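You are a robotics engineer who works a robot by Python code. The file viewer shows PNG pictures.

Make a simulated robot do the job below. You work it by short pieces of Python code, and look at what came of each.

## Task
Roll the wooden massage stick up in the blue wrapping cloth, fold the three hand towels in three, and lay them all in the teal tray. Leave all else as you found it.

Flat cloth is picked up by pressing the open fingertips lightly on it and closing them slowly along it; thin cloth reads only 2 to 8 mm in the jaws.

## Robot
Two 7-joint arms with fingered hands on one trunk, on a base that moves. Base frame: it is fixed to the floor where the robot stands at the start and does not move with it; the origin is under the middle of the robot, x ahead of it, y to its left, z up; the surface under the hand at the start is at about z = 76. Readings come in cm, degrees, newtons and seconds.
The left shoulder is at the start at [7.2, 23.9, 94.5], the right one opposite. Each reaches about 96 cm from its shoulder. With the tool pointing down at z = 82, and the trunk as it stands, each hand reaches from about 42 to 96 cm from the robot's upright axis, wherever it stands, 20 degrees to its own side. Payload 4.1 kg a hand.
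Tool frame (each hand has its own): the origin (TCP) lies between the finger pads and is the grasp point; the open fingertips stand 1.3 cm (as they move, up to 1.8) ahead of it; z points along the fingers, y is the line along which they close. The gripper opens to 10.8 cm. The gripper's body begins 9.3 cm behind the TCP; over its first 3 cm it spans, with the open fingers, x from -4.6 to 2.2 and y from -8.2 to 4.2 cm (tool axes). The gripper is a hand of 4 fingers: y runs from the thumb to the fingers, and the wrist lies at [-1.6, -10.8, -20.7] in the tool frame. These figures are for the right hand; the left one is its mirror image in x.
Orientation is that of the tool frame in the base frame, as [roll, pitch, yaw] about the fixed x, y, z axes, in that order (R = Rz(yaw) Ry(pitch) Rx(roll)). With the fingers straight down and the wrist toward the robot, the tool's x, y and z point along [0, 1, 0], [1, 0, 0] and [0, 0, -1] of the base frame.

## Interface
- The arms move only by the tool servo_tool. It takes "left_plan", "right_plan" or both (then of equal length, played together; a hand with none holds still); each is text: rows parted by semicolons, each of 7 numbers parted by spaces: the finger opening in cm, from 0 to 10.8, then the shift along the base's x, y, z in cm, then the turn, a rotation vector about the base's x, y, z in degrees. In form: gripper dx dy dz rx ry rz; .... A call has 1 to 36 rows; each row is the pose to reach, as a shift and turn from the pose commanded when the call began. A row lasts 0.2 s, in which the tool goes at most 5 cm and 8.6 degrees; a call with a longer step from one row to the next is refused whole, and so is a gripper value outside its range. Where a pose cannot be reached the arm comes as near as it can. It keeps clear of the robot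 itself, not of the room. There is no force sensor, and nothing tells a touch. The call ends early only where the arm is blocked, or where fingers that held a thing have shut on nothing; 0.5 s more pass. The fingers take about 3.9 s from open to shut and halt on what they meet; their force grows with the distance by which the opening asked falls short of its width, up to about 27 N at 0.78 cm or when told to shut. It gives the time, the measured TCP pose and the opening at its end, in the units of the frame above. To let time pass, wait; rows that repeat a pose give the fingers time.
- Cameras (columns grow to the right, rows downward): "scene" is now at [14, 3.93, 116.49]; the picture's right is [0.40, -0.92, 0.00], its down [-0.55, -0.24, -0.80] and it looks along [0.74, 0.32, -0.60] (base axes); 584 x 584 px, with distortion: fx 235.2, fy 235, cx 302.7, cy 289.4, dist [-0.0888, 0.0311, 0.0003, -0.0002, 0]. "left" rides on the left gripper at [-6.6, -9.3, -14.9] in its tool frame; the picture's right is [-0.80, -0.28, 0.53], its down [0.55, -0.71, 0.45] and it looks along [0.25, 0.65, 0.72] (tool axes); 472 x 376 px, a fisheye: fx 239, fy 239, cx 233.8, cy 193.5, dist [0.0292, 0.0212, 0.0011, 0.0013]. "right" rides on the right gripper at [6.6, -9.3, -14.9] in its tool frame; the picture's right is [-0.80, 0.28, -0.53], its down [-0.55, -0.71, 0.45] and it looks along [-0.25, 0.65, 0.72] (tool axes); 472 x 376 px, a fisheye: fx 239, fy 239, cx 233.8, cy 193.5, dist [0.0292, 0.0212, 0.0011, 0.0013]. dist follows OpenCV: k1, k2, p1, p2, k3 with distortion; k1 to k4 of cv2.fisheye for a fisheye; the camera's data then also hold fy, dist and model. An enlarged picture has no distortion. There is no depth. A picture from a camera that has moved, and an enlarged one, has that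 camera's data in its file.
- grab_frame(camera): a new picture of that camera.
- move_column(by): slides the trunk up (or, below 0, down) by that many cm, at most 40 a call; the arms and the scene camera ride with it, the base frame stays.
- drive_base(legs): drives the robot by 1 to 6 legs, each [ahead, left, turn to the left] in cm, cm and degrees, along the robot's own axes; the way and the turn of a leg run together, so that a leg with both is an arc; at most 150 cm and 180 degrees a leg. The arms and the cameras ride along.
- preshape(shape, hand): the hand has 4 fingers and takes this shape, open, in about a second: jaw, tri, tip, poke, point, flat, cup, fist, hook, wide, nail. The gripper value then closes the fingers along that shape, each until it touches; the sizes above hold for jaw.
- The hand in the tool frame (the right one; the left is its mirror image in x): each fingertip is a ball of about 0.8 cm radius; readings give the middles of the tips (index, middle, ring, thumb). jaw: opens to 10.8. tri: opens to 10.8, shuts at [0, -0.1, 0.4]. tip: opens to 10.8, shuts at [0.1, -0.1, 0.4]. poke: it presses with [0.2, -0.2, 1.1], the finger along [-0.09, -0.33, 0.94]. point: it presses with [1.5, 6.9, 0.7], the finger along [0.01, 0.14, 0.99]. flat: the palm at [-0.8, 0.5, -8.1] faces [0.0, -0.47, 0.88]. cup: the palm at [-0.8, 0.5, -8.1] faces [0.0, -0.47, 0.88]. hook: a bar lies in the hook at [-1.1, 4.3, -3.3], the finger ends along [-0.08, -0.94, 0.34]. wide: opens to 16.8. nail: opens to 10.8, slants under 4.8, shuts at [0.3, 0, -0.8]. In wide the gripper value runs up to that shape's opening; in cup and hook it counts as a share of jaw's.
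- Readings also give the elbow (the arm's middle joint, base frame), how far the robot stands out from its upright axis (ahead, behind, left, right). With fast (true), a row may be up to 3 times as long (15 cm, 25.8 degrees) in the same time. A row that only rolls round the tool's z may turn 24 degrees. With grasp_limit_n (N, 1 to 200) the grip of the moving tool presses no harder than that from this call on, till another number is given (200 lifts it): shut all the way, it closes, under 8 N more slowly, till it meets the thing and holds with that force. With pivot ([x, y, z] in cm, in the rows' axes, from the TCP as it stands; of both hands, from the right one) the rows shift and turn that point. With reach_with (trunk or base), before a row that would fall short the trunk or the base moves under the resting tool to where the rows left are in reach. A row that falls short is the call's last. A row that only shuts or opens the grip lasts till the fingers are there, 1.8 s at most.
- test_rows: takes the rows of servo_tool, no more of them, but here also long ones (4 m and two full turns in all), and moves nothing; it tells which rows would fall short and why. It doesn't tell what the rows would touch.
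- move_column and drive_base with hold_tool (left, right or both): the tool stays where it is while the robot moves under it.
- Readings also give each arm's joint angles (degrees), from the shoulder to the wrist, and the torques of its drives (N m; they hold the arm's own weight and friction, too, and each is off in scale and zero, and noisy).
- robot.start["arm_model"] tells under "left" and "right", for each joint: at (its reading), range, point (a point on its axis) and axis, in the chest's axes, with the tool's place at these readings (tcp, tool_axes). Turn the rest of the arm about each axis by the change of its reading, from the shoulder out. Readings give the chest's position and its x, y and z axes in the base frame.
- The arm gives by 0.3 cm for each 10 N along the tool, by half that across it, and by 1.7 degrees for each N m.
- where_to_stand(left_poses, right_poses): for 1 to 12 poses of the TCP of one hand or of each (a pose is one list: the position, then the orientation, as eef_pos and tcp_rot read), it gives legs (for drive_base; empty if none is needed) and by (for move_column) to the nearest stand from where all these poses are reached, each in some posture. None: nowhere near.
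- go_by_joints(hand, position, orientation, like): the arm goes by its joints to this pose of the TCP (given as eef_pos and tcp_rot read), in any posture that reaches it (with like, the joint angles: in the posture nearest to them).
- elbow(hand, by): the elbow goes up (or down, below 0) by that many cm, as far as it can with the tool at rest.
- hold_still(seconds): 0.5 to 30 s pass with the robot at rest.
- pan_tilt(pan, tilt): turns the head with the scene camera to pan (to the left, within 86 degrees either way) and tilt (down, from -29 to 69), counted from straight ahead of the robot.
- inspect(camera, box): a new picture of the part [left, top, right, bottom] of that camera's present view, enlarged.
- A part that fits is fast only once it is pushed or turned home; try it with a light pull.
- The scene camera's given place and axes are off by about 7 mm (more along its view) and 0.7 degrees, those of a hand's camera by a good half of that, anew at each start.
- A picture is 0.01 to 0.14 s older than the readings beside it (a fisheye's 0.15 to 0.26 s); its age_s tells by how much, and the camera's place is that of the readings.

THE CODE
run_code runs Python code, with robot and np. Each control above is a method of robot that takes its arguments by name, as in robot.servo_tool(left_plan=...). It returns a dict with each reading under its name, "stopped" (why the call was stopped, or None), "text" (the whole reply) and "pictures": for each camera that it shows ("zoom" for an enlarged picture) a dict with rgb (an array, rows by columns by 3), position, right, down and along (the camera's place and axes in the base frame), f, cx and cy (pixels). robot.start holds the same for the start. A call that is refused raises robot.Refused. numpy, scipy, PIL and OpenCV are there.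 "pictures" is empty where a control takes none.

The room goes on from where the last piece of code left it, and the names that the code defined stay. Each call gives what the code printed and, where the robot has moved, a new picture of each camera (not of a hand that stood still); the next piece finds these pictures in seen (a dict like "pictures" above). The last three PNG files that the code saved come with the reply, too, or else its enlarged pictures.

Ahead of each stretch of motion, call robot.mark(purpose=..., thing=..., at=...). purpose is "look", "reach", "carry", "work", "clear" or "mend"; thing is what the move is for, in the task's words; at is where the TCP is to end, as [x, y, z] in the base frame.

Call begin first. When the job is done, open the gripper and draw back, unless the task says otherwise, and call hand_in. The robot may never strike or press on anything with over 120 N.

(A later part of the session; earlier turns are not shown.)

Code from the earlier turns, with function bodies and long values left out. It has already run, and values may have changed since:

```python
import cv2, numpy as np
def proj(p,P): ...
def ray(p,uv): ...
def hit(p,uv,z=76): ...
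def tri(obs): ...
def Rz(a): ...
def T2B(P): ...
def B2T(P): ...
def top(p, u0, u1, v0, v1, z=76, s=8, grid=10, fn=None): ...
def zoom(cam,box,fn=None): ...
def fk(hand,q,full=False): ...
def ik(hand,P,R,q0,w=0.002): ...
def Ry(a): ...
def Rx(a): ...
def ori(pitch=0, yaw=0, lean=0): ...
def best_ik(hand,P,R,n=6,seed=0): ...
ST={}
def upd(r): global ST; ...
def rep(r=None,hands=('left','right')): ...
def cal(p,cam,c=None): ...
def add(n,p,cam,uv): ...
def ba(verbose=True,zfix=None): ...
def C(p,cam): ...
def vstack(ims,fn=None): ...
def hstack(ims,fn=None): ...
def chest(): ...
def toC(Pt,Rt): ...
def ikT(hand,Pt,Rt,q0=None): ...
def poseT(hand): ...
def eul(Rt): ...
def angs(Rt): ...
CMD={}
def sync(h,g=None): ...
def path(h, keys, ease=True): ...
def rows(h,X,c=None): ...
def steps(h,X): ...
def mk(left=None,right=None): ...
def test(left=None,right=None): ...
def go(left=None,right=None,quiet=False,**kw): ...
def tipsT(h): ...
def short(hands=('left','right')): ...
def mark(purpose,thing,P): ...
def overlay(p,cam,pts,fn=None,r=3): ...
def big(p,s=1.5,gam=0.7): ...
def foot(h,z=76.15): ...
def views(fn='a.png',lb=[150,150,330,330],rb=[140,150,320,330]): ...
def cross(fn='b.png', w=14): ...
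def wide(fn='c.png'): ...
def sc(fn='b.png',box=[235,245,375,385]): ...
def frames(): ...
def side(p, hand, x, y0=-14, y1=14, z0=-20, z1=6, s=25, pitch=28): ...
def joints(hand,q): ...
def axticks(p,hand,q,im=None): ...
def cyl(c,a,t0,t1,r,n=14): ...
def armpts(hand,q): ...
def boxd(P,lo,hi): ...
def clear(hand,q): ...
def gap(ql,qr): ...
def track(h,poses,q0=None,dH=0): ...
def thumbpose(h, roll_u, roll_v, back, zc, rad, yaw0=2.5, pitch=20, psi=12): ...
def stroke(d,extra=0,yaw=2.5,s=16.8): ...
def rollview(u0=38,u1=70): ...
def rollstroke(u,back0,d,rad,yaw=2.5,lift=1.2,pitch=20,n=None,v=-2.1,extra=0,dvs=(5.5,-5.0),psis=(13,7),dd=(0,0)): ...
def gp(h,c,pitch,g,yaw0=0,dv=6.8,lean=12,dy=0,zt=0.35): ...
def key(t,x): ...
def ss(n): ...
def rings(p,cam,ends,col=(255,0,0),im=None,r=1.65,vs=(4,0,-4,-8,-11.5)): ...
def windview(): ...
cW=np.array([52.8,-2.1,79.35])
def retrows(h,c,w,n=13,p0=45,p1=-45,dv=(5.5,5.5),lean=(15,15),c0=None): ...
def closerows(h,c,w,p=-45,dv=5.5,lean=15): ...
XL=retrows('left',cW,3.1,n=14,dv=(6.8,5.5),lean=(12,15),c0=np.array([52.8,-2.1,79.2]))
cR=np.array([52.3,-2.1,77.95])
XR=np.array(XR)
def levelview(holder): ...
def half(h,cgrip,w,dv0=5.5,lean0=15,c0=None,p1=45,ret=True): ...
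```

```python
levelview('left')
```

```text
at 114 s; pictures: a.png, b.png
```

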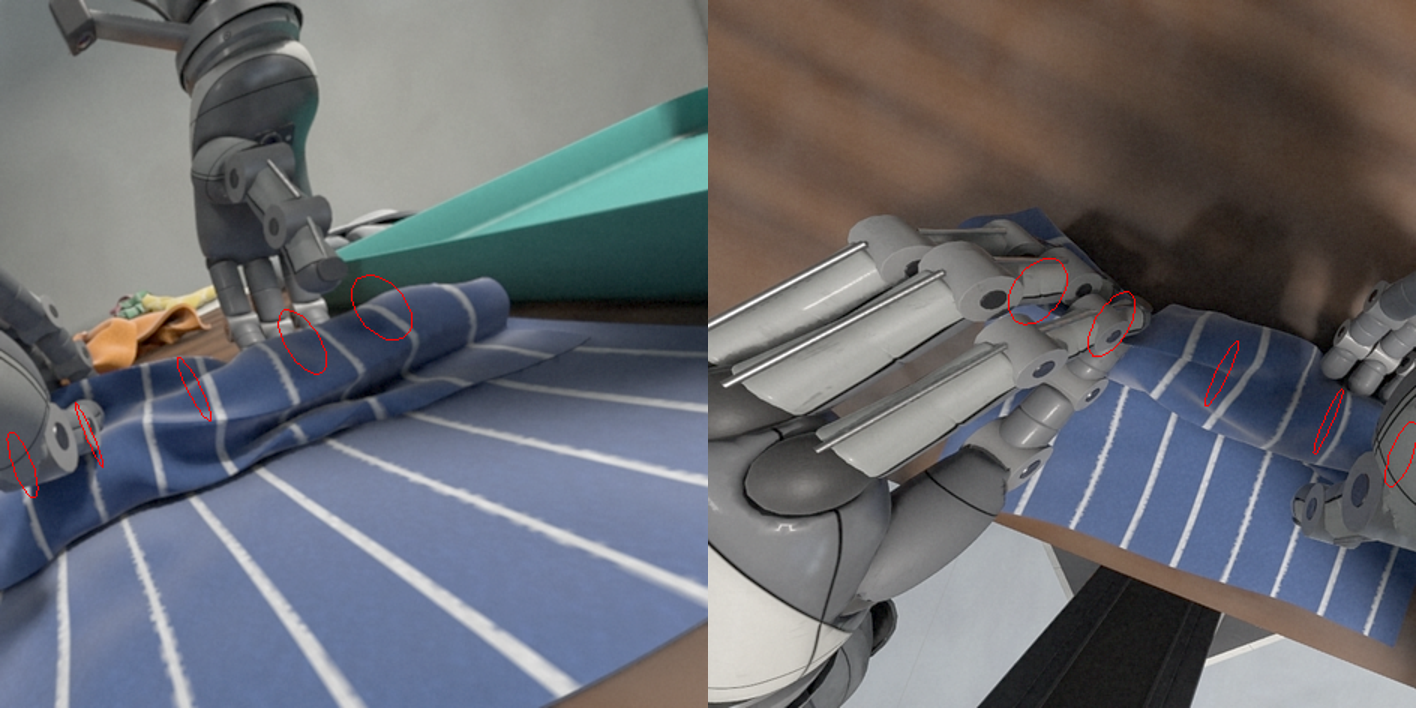

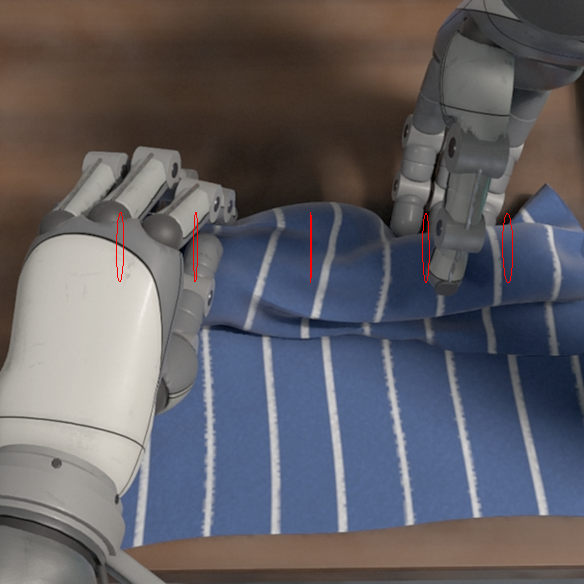

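```python
xl=gp('left',[52.8,-2.1,86],15,6.5,dv=9.5); xr=gp('right',[53.5,-2.1,86],-5,6.5,dv=9.5)
mark('mend','wooden massage stick in the blue wrapping cloth',xl[:3])
L=[(2,CMD['left'][:3]+[0,0,1.0],None,2.6),(5,CMD['left'][:3]+[0,0.2,2.6],None,4.2),key(12,xl)]
Rr=[(3,CMD['right'][:3]+[0.8,0,1.8],None,6.0),(5,CMD['right'][:3]+[1.0,-0.3,3.6],[-38,-9,11],6.5),key(12,xr)]
r=go(left=L,right=Rr)
```

```text
t 116.6 left P [52.67  7.4  86.32] A [ 15.3  -3.4 -11.7] err [-0.04 -0.   -0.02] w 6.27 cmd 6.5 q [ 10  32 -61 133 -21 -79  74] tq [ 8.87  1.83  3.3   8.21 -1.8   0.56  0.06]
     tool tips [[-0.92, 3.98, 0.42], [0.88, 3.97, 0.42], [2.73, 4.12, 0.01], [0.32, -3.98, 0.32]] tip z [86.34 85.97 86.02 84.12]
t 116.6 right P [ 53.46 -11.61  86.39] A [-5. -1. 12.] err [-0.07 -0.01  0.04] w 6.48 cmd 6.5 q [ 20  40 -53 137  13 -89  76] tq [12.03  5.73  6.64  7.13 -1.31  0.44  0.03]
     tool tips [[0.88, 3.97, 0.37], [-0.99, 4.04, 0.45], [-2.82, 4.02, -0.02], [-0.34, -4.18, 0.3]] tip z [85.07 84.6  84.68 85.58]
at 117 s; pictures: scene, right, left
```

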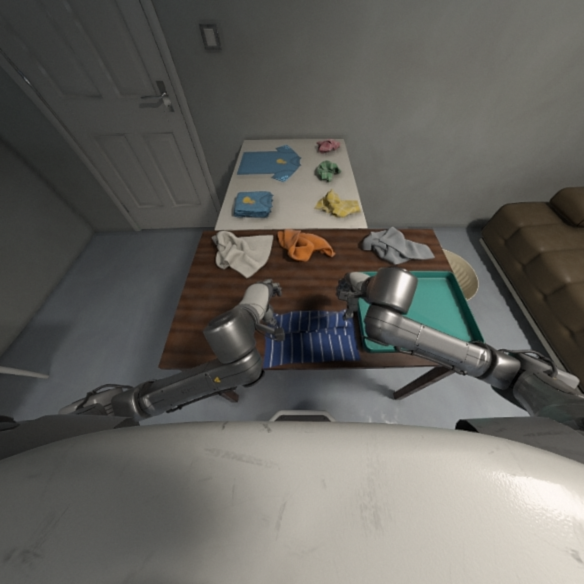

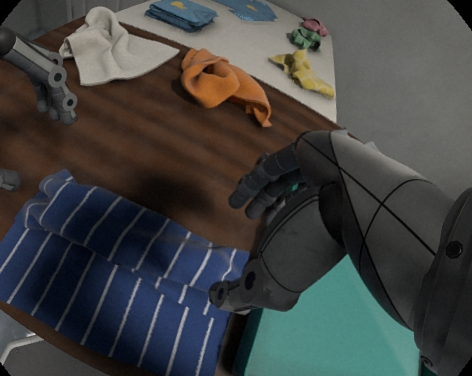

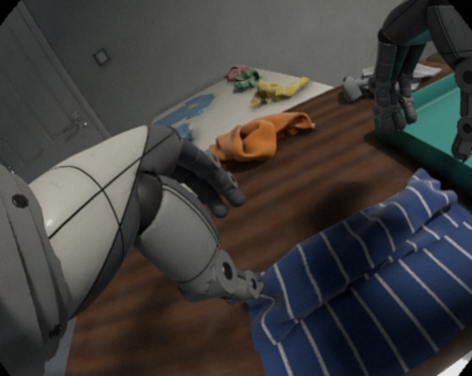

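```python
zs1=zoom('scene',[255,275,355,375],'b.png'); a=zoom('left',[170,70,472,372]); b=zoom('right',[0,70,302,372]); hstack([big(a),big(b)],'c.png')
hstack([top(C(zs1,'scene'),36,64,-20,15,z=77.6,s=15,grid=2),top(C(a,'left'),36,64,-20,15,z=77.6,s=15,grid=2),top(C(b,'right'),36,64,-20,15,z=77.6,s=15,grid=2)],'a.png')
```

```text
at 117 s; pictures: b.png, c.png, a.png
```

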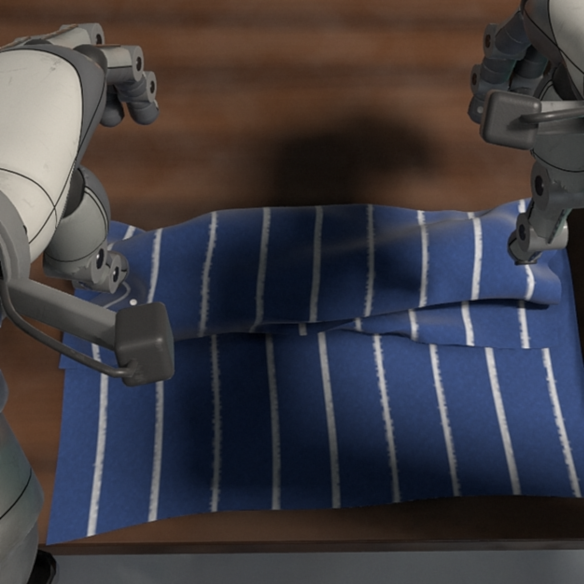

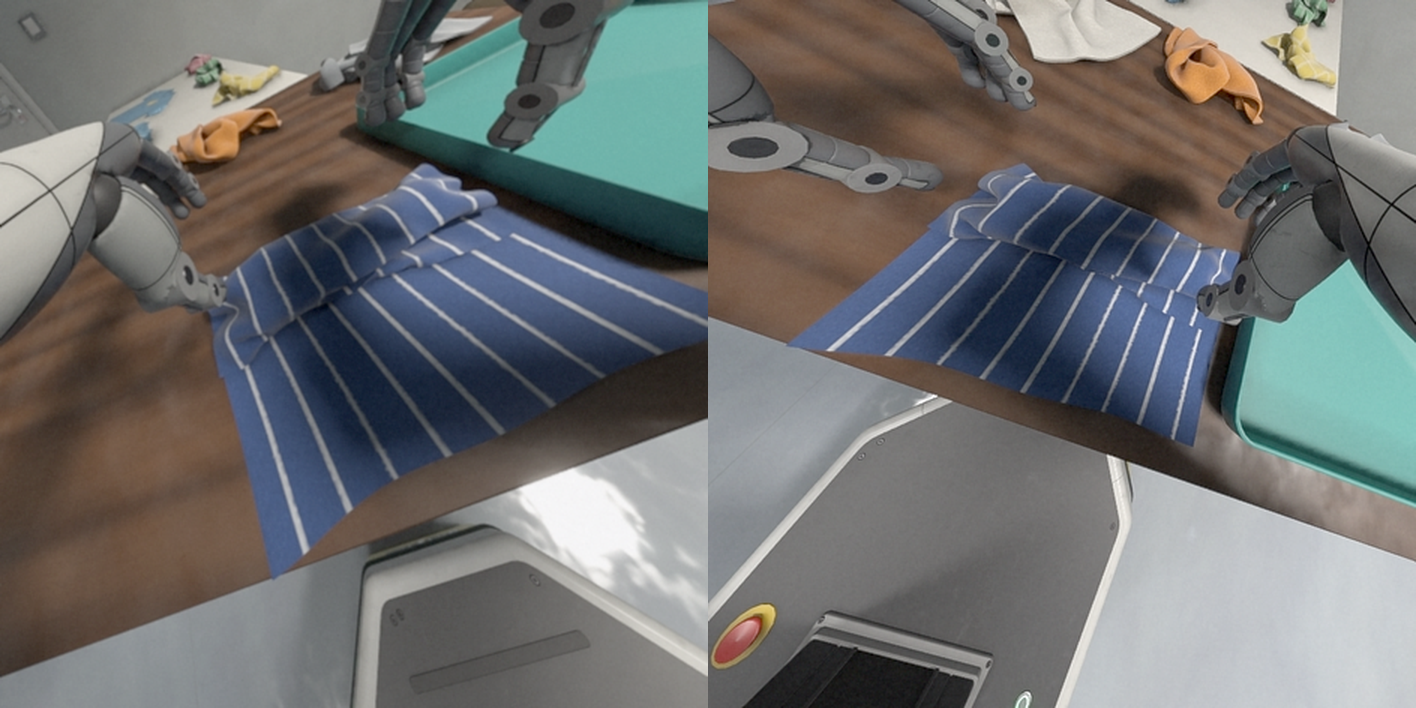

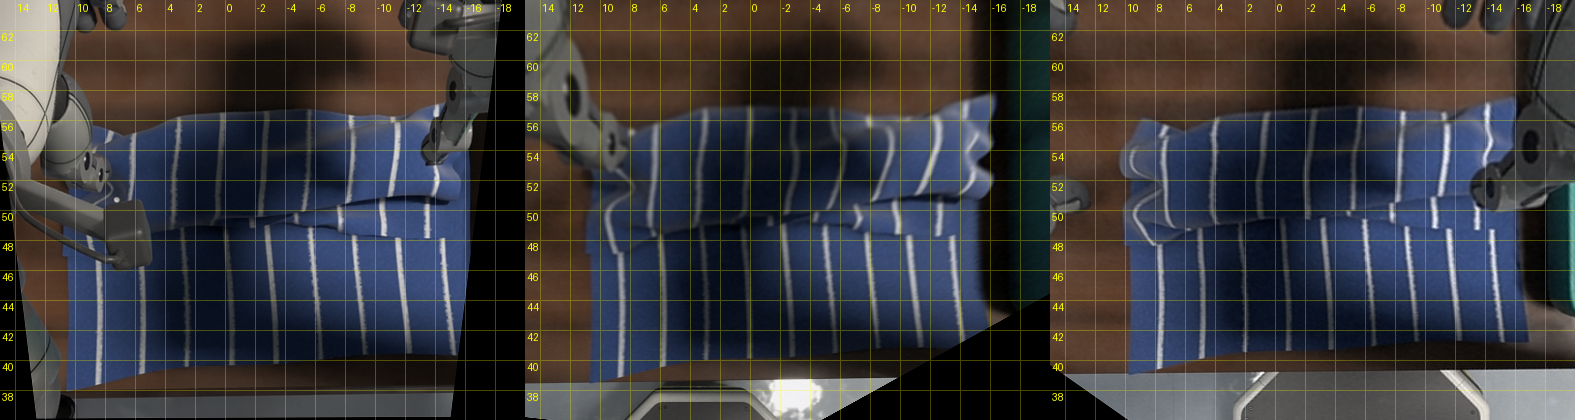

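```python
zs2=zoom('scene',[245,325,375,385]); a=zoom('left',[250,220,472,376]); b=zoom('right',[0,230,250,376])
vstack([top(C(zs2,'scene'),35,46,-21,15,z=76.05,s=36,grid=1),top(C(a,'left'),35,46,-21,15,z=76.05,s=36,grid=1),top(C(b,'right'),35,46,-21,15,z=76.05,s=36,grid=1)],'a.png')
def fp(h,F,A,g,side='fingers'):
    # TCP so that the middle between index and middle fingertip centres (or the thumb tip's centre) is at F
    p=np.array([0,g/2+0.8,0.39]) if side=='fingers' else np.array([0,-g/2-0.8,0.28])
    return np.r_[np.array(F,float)-ori(*A)@p,A,g]
for h,v in (('left',8.2),('right',-13.2)):
    ps=[fp(h,[43,v,79],[38,0,0],6.5),fp(h,[38.5,v,76.9],[38,0,0],6.5),fp(h,[38.5,v,76.9],[38,0,0],0),np.r_[45,v,88,0,0,0,0],np.r_[57,v,98,-28,0,0,0],np.r_[72,v,90,-35,0,0,0],np.r_[76,v,80,-35,0,0,0]]
    for (q,e,cl),x in zip(track(h,[(x[:3],x[3:6]) for x in ps]),ps): print(h,x[:4],q.round(0),round(e,2),cl['table'],cl['tray'],cl['W'])
    globals()['PS'+h]=np.array(ps)
test(left=PSleft,right=PSright)
```

```text
left [39.57  8.2  76.81 38.  ] [ -0.  34. -85. 111. -74. -82. 102.] 0.0 17.8 32.8 [18.3  9.8 86.5]
left [35.07  8.2  74.71 38.  ] [ -4.  33. -88. 107. -79. -84. 106.] 0.0 21.6 35.0 [13.8  9.8 84.4]
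left [37.63  8.2  76.71 38.  ] [ -2.  34. -87. 111. -76. -83. 102.] 0.0 19.6 34.0 [16.4  9.8 86.4]
left [45.   8.2 88.   0. ] [   9.   19.  -60.  141.  -18. -111.   56.] 0.0 14.0 31.6 [ 34.2   9.8 108.7]
left [ 57.    8.2  98.  -28. ] [  52.   37.  -48.  126.   63. -112.   83.] 0.0 24.9 43.5 [ 57.2   9.8 121.4]
left [ 72.    8.2  90.  -35. ] [ 60.  28. -54.  83.  62. -97.  58.] 0.0 27.5 35.4 [ 75.    9.8 113.2]
left [ 76.    8.2  80.  -35. ] [ 60.  19. -59.  59.  59. -83.  47.] 0.0 22.6 27.0 [ 79.    9.8 103.2]
right [ 39.57 -13.2   76.81  38.  ] [  6.  42. -92. 114. -71. -87. 108.] 0.0 17.6 20.0 [ 18.3 -14.8  86.4]
right [ 35.07 -13.2   74.71  38.  ] [  2.  41. -95. 110. -76. -89. 112.] 0.0 20.2 23.0 [ 13.8 -14.8  84.3]
right [ 37.63 -13.2   76.71  38.  ] [  4.  42. -94. 114. -73. -88. 108.] 0.0 18.9 21.3 [ 16.4 -14.8  86.3]
right [ 45.  -13.2  88.    0. ] [-13. -10. -34. 141. -29. -97.   9.] 0.02 20.8 22.5 [ 34.2 -14.8 108.7]
right [ 57.  -13.2  98.  -28. ] [  23.  -20.   -4.  113.  -26. -112.    0.] 10.83 11.9 12.8 [ 55.  -13.9 113.7]
right [ 72.  -13.2  90.  -35. ] [  52.  -15.   21.   69.  -22. -112.    2.] 0.0 19.3 16.6 [ 75.  -14.8 113.2]
right [ 76.  -13.2  80.  -35. ] [ 54. -10.  21.  46. -16. -93.   7.] 0.0 18.9 15.8 [ 79.  -14.8 103.2]
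rows 7 {'left': (np.float64(17.0), np.float64(38.0)), 'right': (np.float64(17.0), np.float64(44.57))}
left hand would fall short: row 5, 6, 7 (row 5: the arm would meet the robot's body; short by 12.1 cm and 22.0 degrees; another posture of the arm reaches the last pose; with reach_with the robot looks for a place from which the rows are in reach)
right hand would fall short: row 5, 6, 7 (row 5: the arm would meet the robot's body; short by 12.1 cm and 22.0 degrees; another posture of the arm reaches the last pose; with reach_with the robot looks for a place from which the rows are in reach)
left fingertips at the last pose, as now bent (base frame): [[71.6, 34.3, 77.3], [70.9, 36.0, 77.3], [70.6, 37.8, 77.6], [65.0, 33.2, 82.0]]
right fingertips at the last pose, as now bent (base frame): [[78.4, 15.9, 77.4], [79.1, 14.1, 77.4], [79.9, 12.5, 77.7], [72.7, 12.4, 82.1]]
at 117 s; pictures: scene, a.png
```

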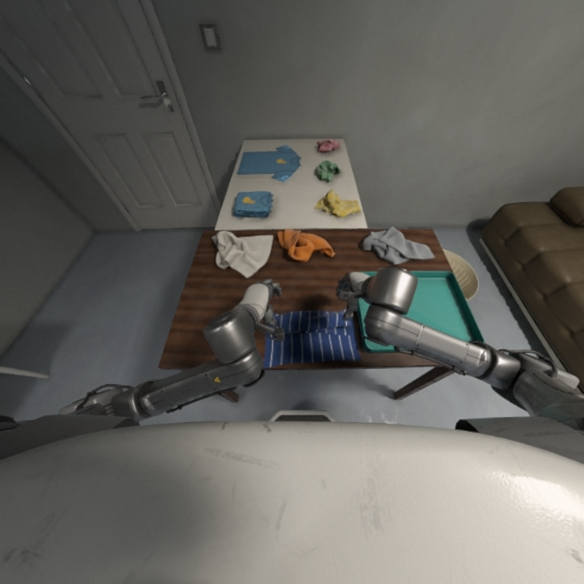

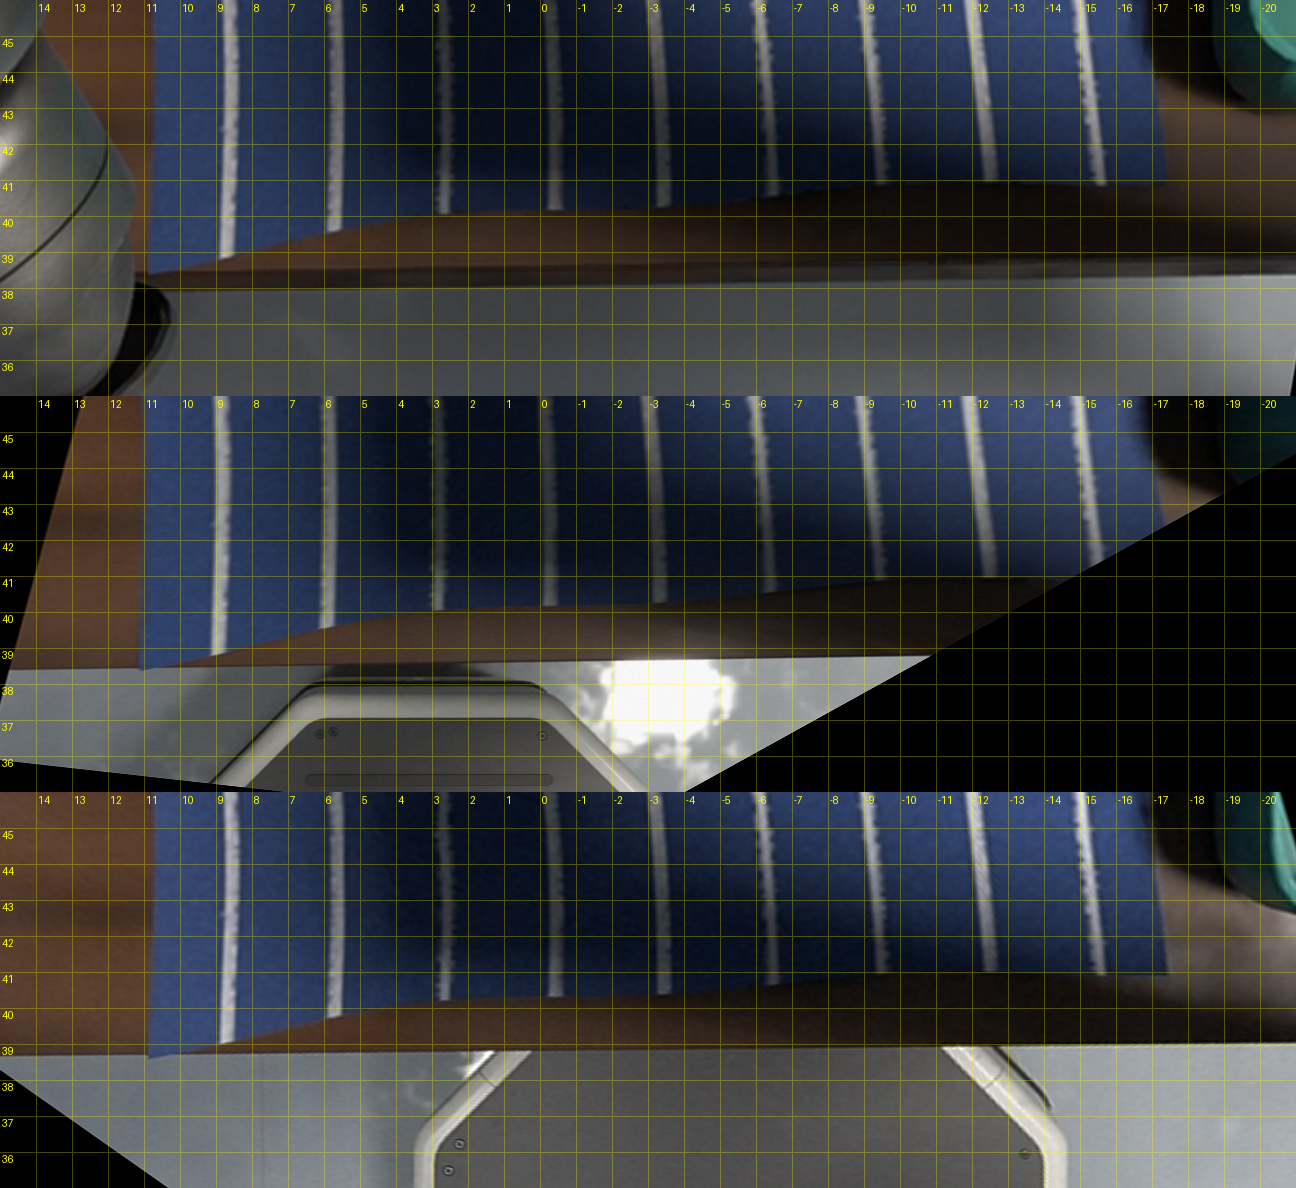

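```python
mark('mend','blue wrapping cloth',CMD['left'][:3])
r=robot.move_column(by=14,hold_tool='both'); rep(r)
for h in ('left','right'): print(h,poseT(h)[0]-CMD[h][:3],angs(poseT(h)[1])-CMD[h][3:6])
for h,v in (('left',8.2),('right',-13.2)):
    ps=[fp(h,[43,v,79],[38,0,0],6.5),fp(h,[38.5,v,76.9],[38,0,0],6.5),fp(h,[38.5,v,76.9],[38,0,0],0),np.r_[45,v,85.5,5,0,0,0],np.r_[56,v,97.5,-28,0,0,0],np.r_[68,v,93,-30,0,0,0],np.r_[71,v,84,-30,0,0,0]]
    for (q,e,cl),x in zip(track(h,[(x[:3],x[3:6]) for x in ps]),ps): print(h,x[:4],q.round(0),round(e,2),cl['table'],cl['tray'],cl['W'])
    globals()['PS'+h]=np.array(ps)
test(left=PSleft,right=PSright)
```

```text
t 119.2 stopped None | base [6.4, 2.44, 20.2] chest [6.84, 2.52, 138.18]
left T [52.68  7.37 86.32] rot [164.6, 11.6, 107.0] w 6.5 jaw q [3.7, 30.6, -62.2, 110.5, -32.3, -57.2, 84.7] elb [ 18.  41. 104.]
    tips [[-0.92, 3.98, 0.42], [0.88, 3.97, 0.42], [2.73, 4.12, 0.01], [0.44, -4.11, 0.31]] tq [7.53, 2.61, 3.36, 9.28, -1.53, 0.39, 0.01]
right T [ 53.51 -11.62  86.31] rot [-174.9, -12.0, 109.2] w 6.48 jaw q [12.4, 37.2, -59.0, 117.1, 2.1, -67.9, 75.6] elb [ 24. -44. 107.]
    tips [[0.88, 3.97, 0.37], [-0.99, 4.04, 0.45], [-2.82, 4.02, -0.02], [-0.34, -4.18, 0.3]] tq [11.19, 5.04, 6.47, 8.91, -1.32, 0.55, 0.08]
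left [-0.03 -0.03 -0.02] [ 0.08 -0.15 -0.01]
right [-0.02 -0.02 -0.04] [ 0.01 -0.04  0.05]
left [39.57  8.2  76.81 38.  ] [ -2.  27. -83.  82. -80. -75. 123.] 0.0 17.8 31.8 [18.3  9.8 86.5]
left [35.07  8.2  74.71 38.  ] [ -5.  26. -85.  77. -83. -78. 127.] 0.0 21.5 34.2 [13.8  9.8 84.4]
left [37.63  8.2  76.71 38.  ] [ -3.  27. -84.  82. -81. -76. 123.] 0.0 19.6 33.0 [16.4  9.8 86.4]
left [45.   8.2 85.5  5. ] [ 10.  32. -77. 118. -26. -82.  85.] 0.0 21.9 32.9 [ 32.4   9.8 105.2]
left [ 56.    8.2  97.5 -28. ] [  32.   25.  -48.  117.   36. -109.   67.] 0.0 26.6 41.7 [ 56.2   9.8 120.9]
left [ 68.    8.2  93.  -30. ] [ 42.  21. -48.  87.  40. -94.  54.] 0.0 30.0 37.3 [ 69.    9.8 116.3]
left [ 71.    8.2  84.  -30. ] [ 44.  15. -52.  65.  39. -79.  48.] 0.0 26.1 29.7 [ 72.    9.8 107.3]
right [ 39.57 -13.2   76.81  38.  ] [  5.  34. -93.  85. -73. -82. 128.] 0.0 17.8 21.0 [ 18.3 -14.8  86.4]
right [ 35.07 -13.2   74.71  38.  ] [  2.  32. -96.  80. -76. -85. 132.] 0.0 21.5 25.0 [ 13.8 -14.8  84.3]
right [ 37.63 -13.2   76.71  38.  ] [  4.  34. -94.  85. -74. -83. 128.] 0.0 19.6 22.9 [ 16.4 -14.8  86.3]
right [ 45.  -13.2  85.5   5. ] [ 21.  44. -90. 122. -22. -82. 100.] 0.0 21.9 21.3 [ 32.4 -14.8 105.2]
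right [ 56.  -13.2  97.5 -28. ] [ 44.  45. -65. 122.  49. -91.  79.] 0.0 36.3 32.2 [ 56.2 -14.8 120.8]
right [ 68.  -13.2  93.  -30. ] [ 51.  35. -65.  92.  55. -81.  63.] 0.0 34.9 31.3 [ 69.  -14.8 116.3]
right [ 71.  -13.2  84.  -30. ] [ 50.  27. -69.  71.  53. -70.  55.] 0.0 26.0 23.0 [ 72.  -14.8 107.3]
rows 7 {'left': (np.float64(16.28), np.float64(33.0)), 'right': (np.float64(16.98), np.float64(44.57))}
every row is in reach
left fingertips at the last pose, as now bent (base frame): [[67.1, 32.6, 81.6], [66.4, 34.3, 81.6], [66.1, 36.1, 81.9], [60.1, 31.4, 85.8]]
right fingertips at the last pose, as now bent (base frame): [[73.9, 14.3, 81.7], [74.6, 12.5, 81.7], [75.4, 10.9, 82.0], [67.8, 10.6, 85.8]]
at 119 s; pictures: scene
```

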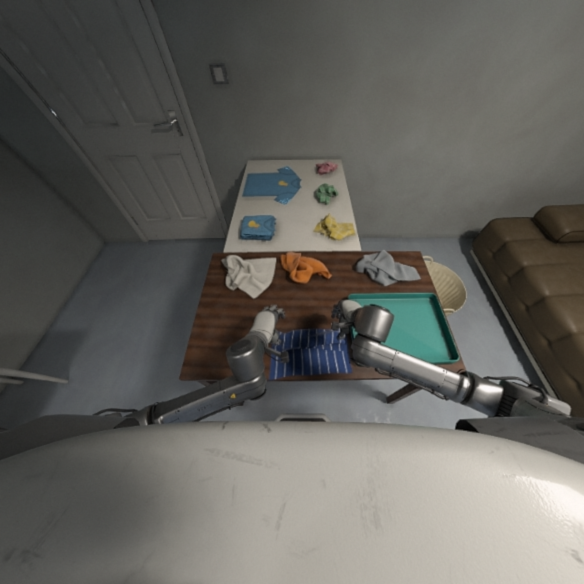

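```python
A38=[38,0,0]; KK={}
for h,v,u0,u1 in (('left',8.2,42.1,38.7),('right',-13.2,44.0,39.0)):
    KK[h]=[key(7,fp(h,[u0+2.0,v,84.5],[28,0,0],7.5)),key(11,fp(h,[u0+0.1,v,80],A38,7.5)),key(15,fp(h,[u0,v,76.85],A38,7.5)),key(16,fp(h,[u0-0.1,v,76.85],A38,7.5)),key(23,fp(h,[u1,v,76.87],A38,7.5))]
print({h:steps(h,path(h,KK[h])) for h in KK})
for h in KK:
    X=path(h,KK[h]); th=np.array([x[:3]+ori(*x[3:6])@[0,-x[6]/2-0.8,0.28] for x in X]); print(h,'thumb',th[6:16:2].round(1).tolist())
mark('reach','blue wrapping cloth',KK['left'][-1][1])
r=go(left=KK['left'],right=KK['right'],grasp_limit_n=12)
```

```text
{'left': (np.float64(2.45), np.float64(3.3)), 'right': (np.float64(2.27), np.float64(6.25))}
left thumb [[36.0, 8.2, 80.3], [35.3, 8.2, 77.4], [35.0, 8.2, 74.5], [34.9, 8.2, 72.4], [34.9, 8.2, 71.3]]
right thumb [[37.9, -13.2, 80.3], [37.2, -13.2, 77.4], [36.9, -13.2, 74.5], [36.8, -13.2, 72.4], [36.8, -13.2, 71.3]]
t 124.9 left P [34.85  8.19 74.39] A [38.  -0.3  0.2] err [-0.02 -0.01  0.01] w 7.53 cmd 7.5 q [-11  24 -75  76 -92 -70 128] tq [-1.68  0.03  0.21  7.04 -1.05 -0.31  0.06]
     tool tips [[-0.8, 4.4, 0.44], [0.99, 4.5, 0.4], [2.83, 4.52, -0.08], [0.44, -4.54, 0.34]] tip z [75.95 76.05 76.45 70.53]
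t 124.9 right P [ 35.19 -13.18  74.4 ] A [38.1  0.1  0.1] err [0.02 0.02 0.02] w 7.46 cmd 7.5 q [-12  30 -72  78 -93 -68 131] tq [-0.43  3.31  0.15  7.07 -0.97 -0.71  0.08]
     tool tips [[0.83, 4.59, 0.44], [-1.04, 4.45, 0.39], [-2.76, 4.53, 0.05], [-0.49, -4.53, 0.3]] tip z [76.09 76.04 76.35 70.57]
at 125 s; pictures: scene, right, left
```

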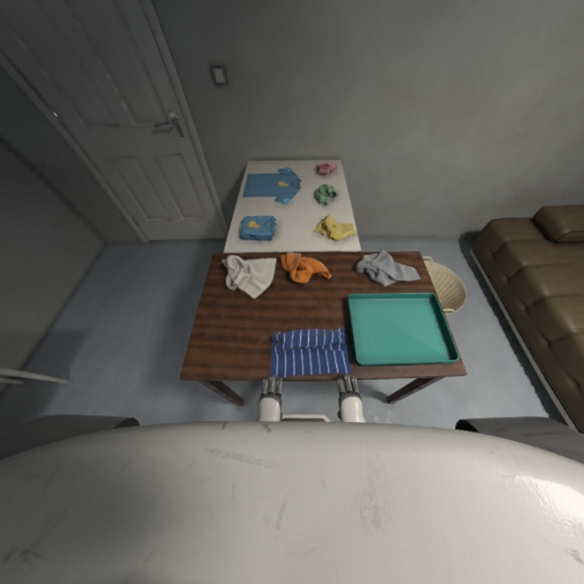

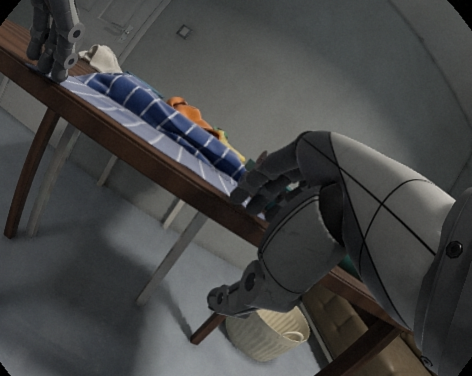

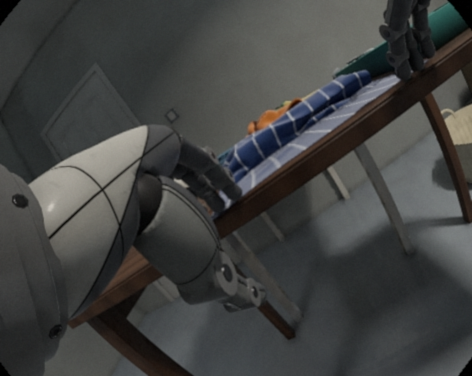

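```python
c=cross('a.png',w=18); zoom('scene',[255,300,355,400],'b.png'); print(tipsT('left'),tipsT('right'))
```

```text
[[38.59  7.36 76.75]
 [38.65  9.15 76.85]
 [38.38 10.99 77.25]
 [31.49  8.65 71.33]] [[ 39.08 -12.35  76.89]
 [ 38.94 -14.22  76.84]
 [ 38.79 -15.94  77.15]
 [ 31.81 -13.67  71.37]]
at 125 s; pictures: a.png, b.png
```

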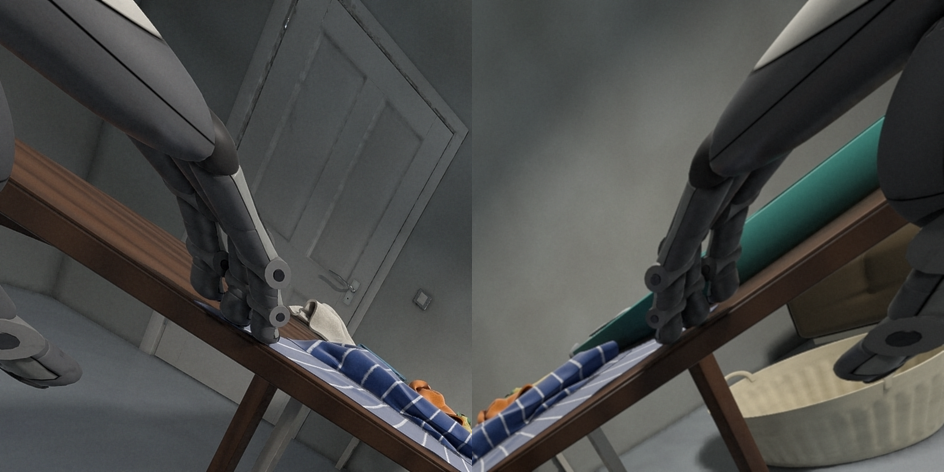

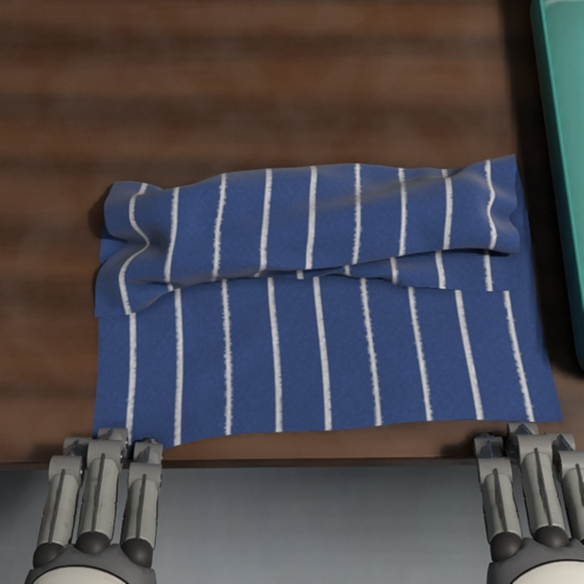

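```python
KK={}
for h,v,u0 in (('left',8.2,42.1),('right',-13.2,44.0)):
    KK[h]=[key(2,fp(h,[39.6,v,77.7],A38,7.5)),key(5,fp(h,[u0,v,77.5],A38,7.5)),key(8,fp(h,[u0,v,76.45],A38,7.5))]
mark('mend','blue wrapping cloth',KK['left'][-1][1])
r=go(left=KK['left'],right=KK['right']); c=cross('a.png',w=14)
```

```text
t 126.9 left P [38.24  8.2  74.15] A [38.4 -0.2  0.2] err [-0.03  0.    0.19] w 7.67 cmd 7.5 q [ -8  23 -73  75 -91 -68 128] tq [-1.01  1.5  -0.02  4.93  0.03  0.18  0.04]
     tool tips [[-0.91, 4.65, 0.37], [1.03, 4.68, 0.44], [2.83, 4.52, -0.08], [0.44, -4.54, 0.34]] tip z [75.95 75.92 76.23 70.27]
t 126.9 right P [ 40.12 -13.17  74.15] A [38.5 -0.   0.1] err [-0.05  0.03  0.19] w 7.57 cmd 7.5 q [ -8  29 -70  77 -91 -64 131] tq [ 0.69  2.29  0.69  5.58 -0.27  0.12  0.07]
     tool tips [[0.83, 4.67, 0.33], [-1.02, 4.58, 0.44], [-2.76, 4.53, 0.05], [-0.49, -4.53, 0.3]] tip z [76.   75.85 76.13 70.29]
at 127 s; pictures: scene, right, left, a.png
```

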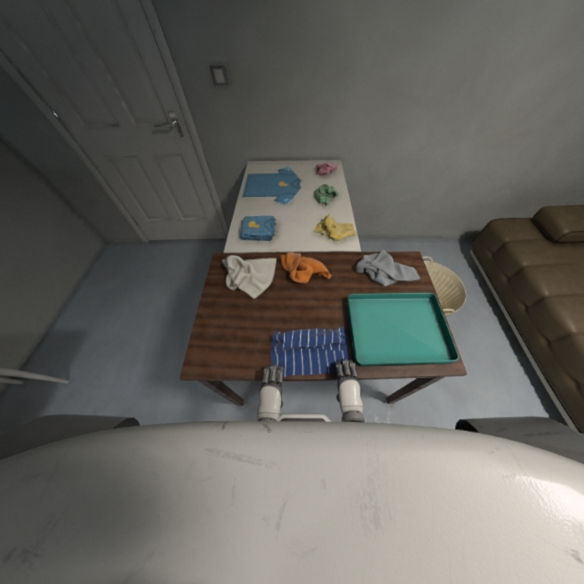

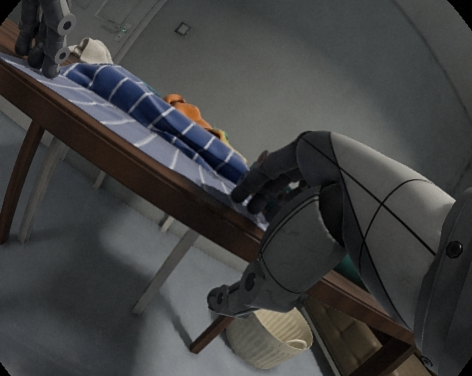

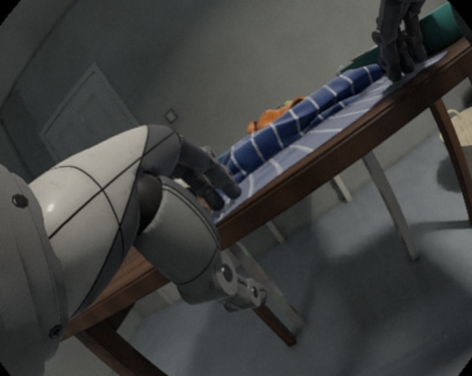

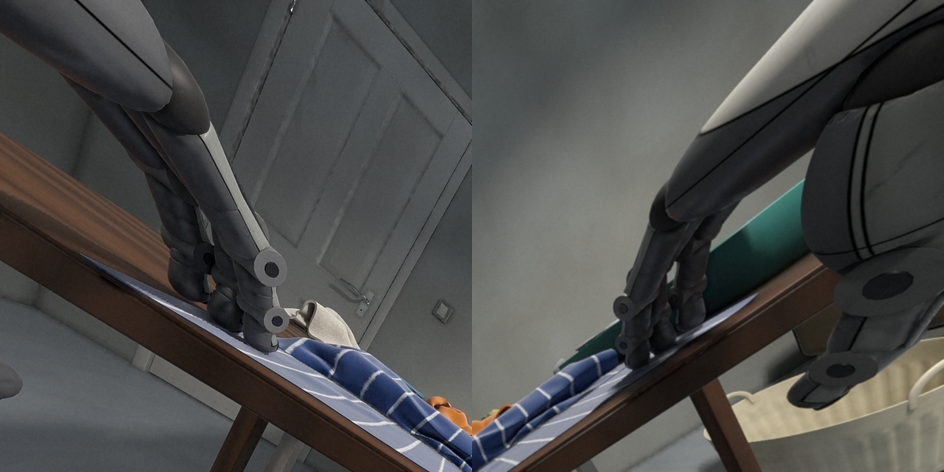

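```python
KK={h:[key(8,fp(h,[u1,v,76.55],A38,7.5))] for h,v,u1 in (('left',8.2,38.8),('right',-13.2,39.1))}
mark('work','blue wrapping cloth',KK['left'][-1][1])
r=go(left=KK['left'],right=KK['right'])
```

```text
t 129.0 left P [35.06  8.16 74.29] A [38.6 -0.2  0.1] err [ 0.09 -0.04  0.23] w 7.66 cmd 7.5 q [-11  24 -74  75 -93 -70 128] tq [-4.57  1.91 -0.93  4.56  0.29  0.47 -0.05]
     tool tips [[-0.84, 4.55, 0.42], [0.93, 4.51, 0.35], [2.83, 4.52, -0.08], [0.44, -4.54, 0.34]] tip z [76.   76.03 76.38 70.39]
t 129.0 right P [ 35.36 -13.13  74.25] A [38.5 -0.   0.1] err [0.09 0.07 0.19] w 7.42 cmd 7.5 q [-12  29 -72  78 -94 -68 132] tq [-1.74  3.83 -0.42  5.83 -0.2   0.21  0.07]
     tool tips [[0.85, 4.47, 0.37], [-1.09, 4.53, 0.42], [-2.76, 4.53, 0.05], [-0.49, -4.53, 0.3]] tip z [75.94 75.94 76.23 70.39]
at 129 s; pictures: scene, right, left
```

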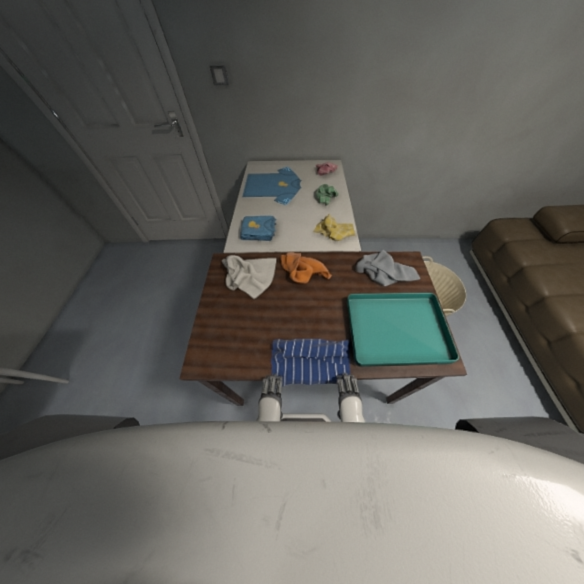

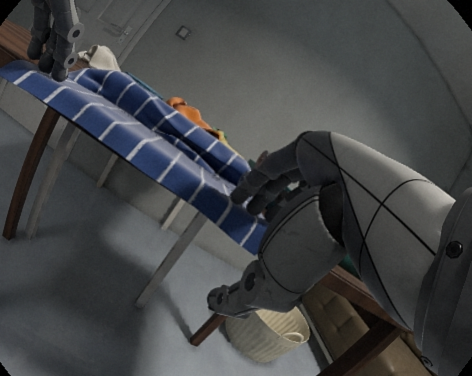

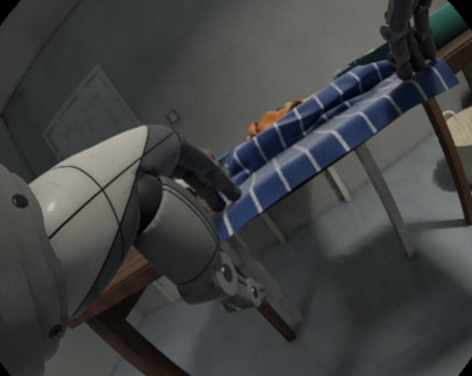

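```python
c=cross('a.png',w=18); zoom('scene',[255,300,355,400],'b.png'); print(tipsT('left'),tipsT('right'))
```

```text
[[38.87  7.31 76.8 ]
 [38.81  9.08 76.83]
 [38.55 10.98 77.18]
 [31.73  8.62 71.19]] [[ 39.09 -12.29  76.74]
 [ 39.17 -14.23  76.74]
 [ 38.94 -15.9   77.03]
 [ 32.   -13.62  71.19]]
at 130 s; pictures: a.png, b.png
```

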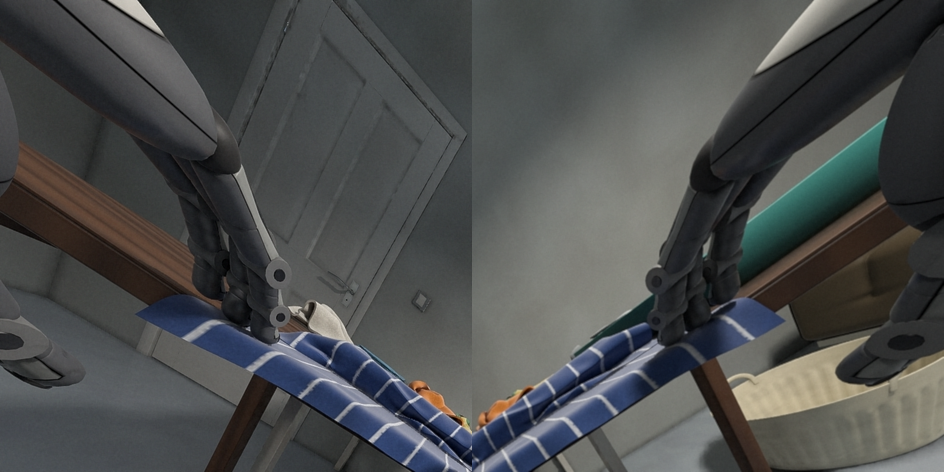

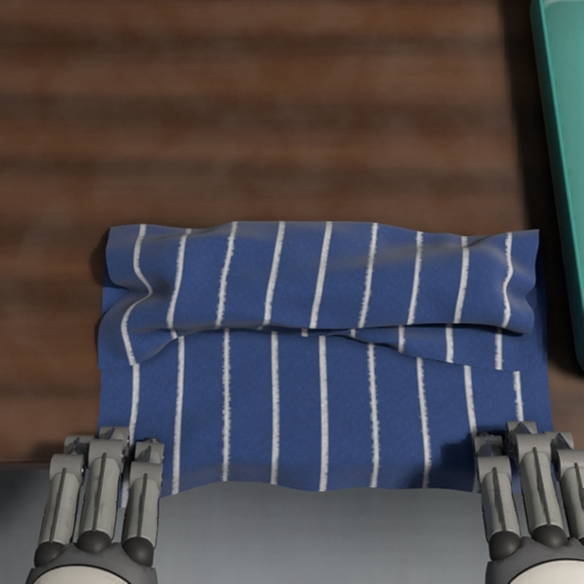

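```python
zs1=zoom('scene',[255,300,355,400])
for n,a_,b_ in (('s1',(C(c[0],'right'),(255,368)),(175,493)),('s2',(C(c[0],'right'),(306,395)),(224,483))):
    X,e=tri([a_,(C(zs1,'scene'),b_)]); print(n,B2T(X),e)
for n,a_,b_ in (('s6',(C(c[1],'left'),(181,387)),(425,487)),('s5',(C(c[1],'left'),(110,436)),(373,487))):
    X,e=tri([a_,(C(zs1,'scene'),b_)]); print(n,B2T(X),e)
def hitv(p,uv,v):
    d=B2T(ray(p,uv)[0]); o=B2T(p['position']); return o+d*(v-o[1])/d[1]
print(hitv(C(c[0],'right'),(186,340),8.7),hitv(C(c[0],'right'),(137,315),10.8),hitv(C(c[1],'left'),(280,339),-14.9),hitv(C(c[1],'left'),(314,322),-16.8),hitv(C(c[1],'left'),(232,363),-11.8))
```

```text
s1 [36.99  5.49 74.78] [0.03, 0.03]
s2 [37.56  2.55 74.96] [0.12, 0.12]
s6 [37.45 -8.98 74.86] [0.19, 0.19]
s5 [37.8  -4.67 74.51] [1.5, 1.5]
[36.31  8.7  74.11] [35.96 10.8  73.94] [ 37.38 -14.9   73.94] [ 37.38 -16.8   73.68] [ 37.08 -11.8   74.44]
at 130 s; pictures: 252_zoom.png
```

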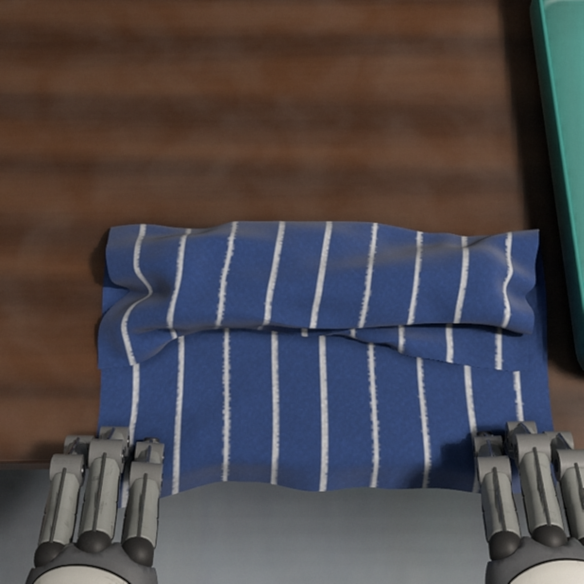

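```python
A62=[62,0,0]; KK={}
for h,v,ue in (('left',8.2,38.6),('right',-13.2,38.9)):
    KK[h]=[key(3,fp(h,[ue+0.3,v,77.4],[46,0,0],7.2)),key(7,fp(h,[ue+0.6,v,77.5],A62,5.6)),key(11,fp(h,[ue-1.05,v,72.6],A62,4.0,'thumb'))]
for h in KK:
    X=path(h,KK[h]); print(h,steps(h,X),'thumb',np.array([x[:3]+ori(*x[3:6])@[0,-x[6]/2-0.8,0.28] for x in X])[:,[0,2]].round(1).tolist(),'fing',np.array([x[:3]+ori(*x[3:6])@[0,x[6]/2+0.8,0.39] for x in X])[:,[0,2]].round(1).tolist())
test(left=KK['left'],right=KK['right'])
```

```text
left (np.float64(0.49), np.float64(5.3)) thumb [[31.8, 71.1], [32.2, 71.2], [32.7, 71.1], [33.4, 71.1], [34.3, 71.0], [35.1, 71.1], [35.7, 71.2], [36.2, 71.5], [36.8, 71.9], [37.2, 72.3], [37.6, 72.6]] fing [[38.8, 76.8], [38.8, 77.1], [38.9, 77.4], [38.9, 77.5], [38.9, 77.6], [39.0, 77.6], [39.2, 77.5], [39.5, 77.4], [39.9, 77.5], [40.2, 77.5], [40.3, 77.5]]
right (np.float64(0.49), np.float64(5.3)) thumb [[32.1, 71.1], [32.5, 71.2], [33.0, 71.1], [33.7, 71.1], [34.6, 71.0], [35.4, 71.1], [36.0, 71.2], [36.5, 71.5], [37.1, 71.9], [37.5, 72.3], [37.8, 72.6]] fing [[39.1, 76.8], [39.1, 77.1], [39.2, 77.4], [39.2, 77.5], [39.2, 77.6], [39.3, 77.6], [39.5, 77.5], [39.8, 77.4], [40.2, 77.5], [40.5, 77.5], [40.6, 77.5]]
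rows 11 {'left': (np.float64(0.49), np.float64(5.3)), 'right': (np.float64(0.49), np.float64(5.3))}
every row is in reach
left fingertips at the last pose, as now bent (base frame): [[35.9, 21.1, 78.9], [35.4, 22.9, 78.9], [34.4, 24.5, 79.2], [31.4, 20.9, 71.1]]
right fingertips at the last pose, as now bent (base frame): [[43.1, 2.8, 79.0], [43.7, 1.1, 79.0], [44.0, -0.8, 79.2], [39.5, 0.0, 71.1]]
at 130 s; pictures: scene
```

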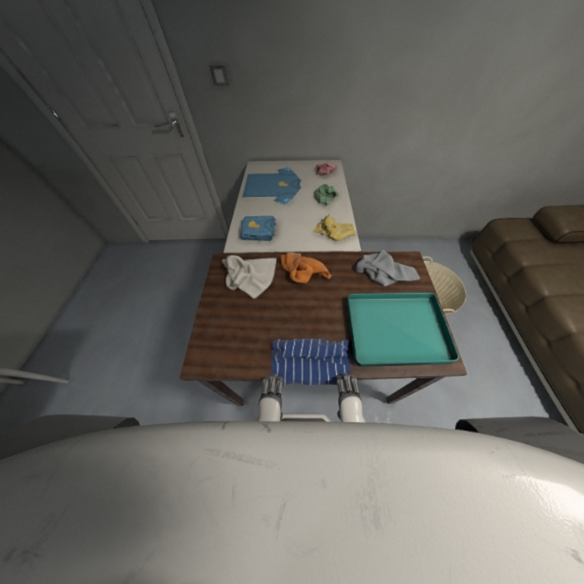

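```python
mark('reach','blue wrapping cloth',KK['left'][-1][1])
r=go(left=KK['left'],right=KK['right'],grasp_limit_n=12)
c=cross('a.png',w=16); print(tipsT('left'),tipsT('right'))
```

```text
t 132.4 left P [38.61  8.26 75.15] A [61.9 -0.2  0.1] err [-0.    0.06 -0.05] w 3.89 cmd 4.0 q [  -5   15  -75   51 -108  -89  146] tq [ 0.22 -1.65  0.22  4.78 -0.64 -0.63  0.06]
     tool tips [[-0.71, 2.54, 0.43], [1.03, 2.84, 0.3], [2.71, 2.82, 0.04], [0.09, -2.37, 0.19]] tip z [76.39 76.72 76.82 72.17]
t 132.4 right P [ 38.95 -13.15  75.21] A [62.  -0.3  0.2] err [0.03 0.05 0.01] w 4.04 cmd 4.0 q [  -6   21  -72   54 -110  -87  150] tq [ 1.11  2.1   1.62  5.97 -0.37 -0.87  0.14]
     tool tips [[0.94, 2.8, 0.38], [-0.98, 3.04, 0.39], [-2.67, 2.81, 0.02], [-0.13, -2.62, 0.29]] tip z [76.71 76.91 76.87 71.96]
[[40.19  7.54 77.19]
 [40.22  9.28 77.52]
 [39.99 10.96 77.62]
 [37.66  8.35 72.97]] [[ 40.6  -12.23  77.51]
 [ 40.71 -14.15  77.71]
 [ 40.27 -15.83  77.67]
 [ 37.97 -13.27  72.76]]
at 133 s; pictures: scene, right, left, a.png
```

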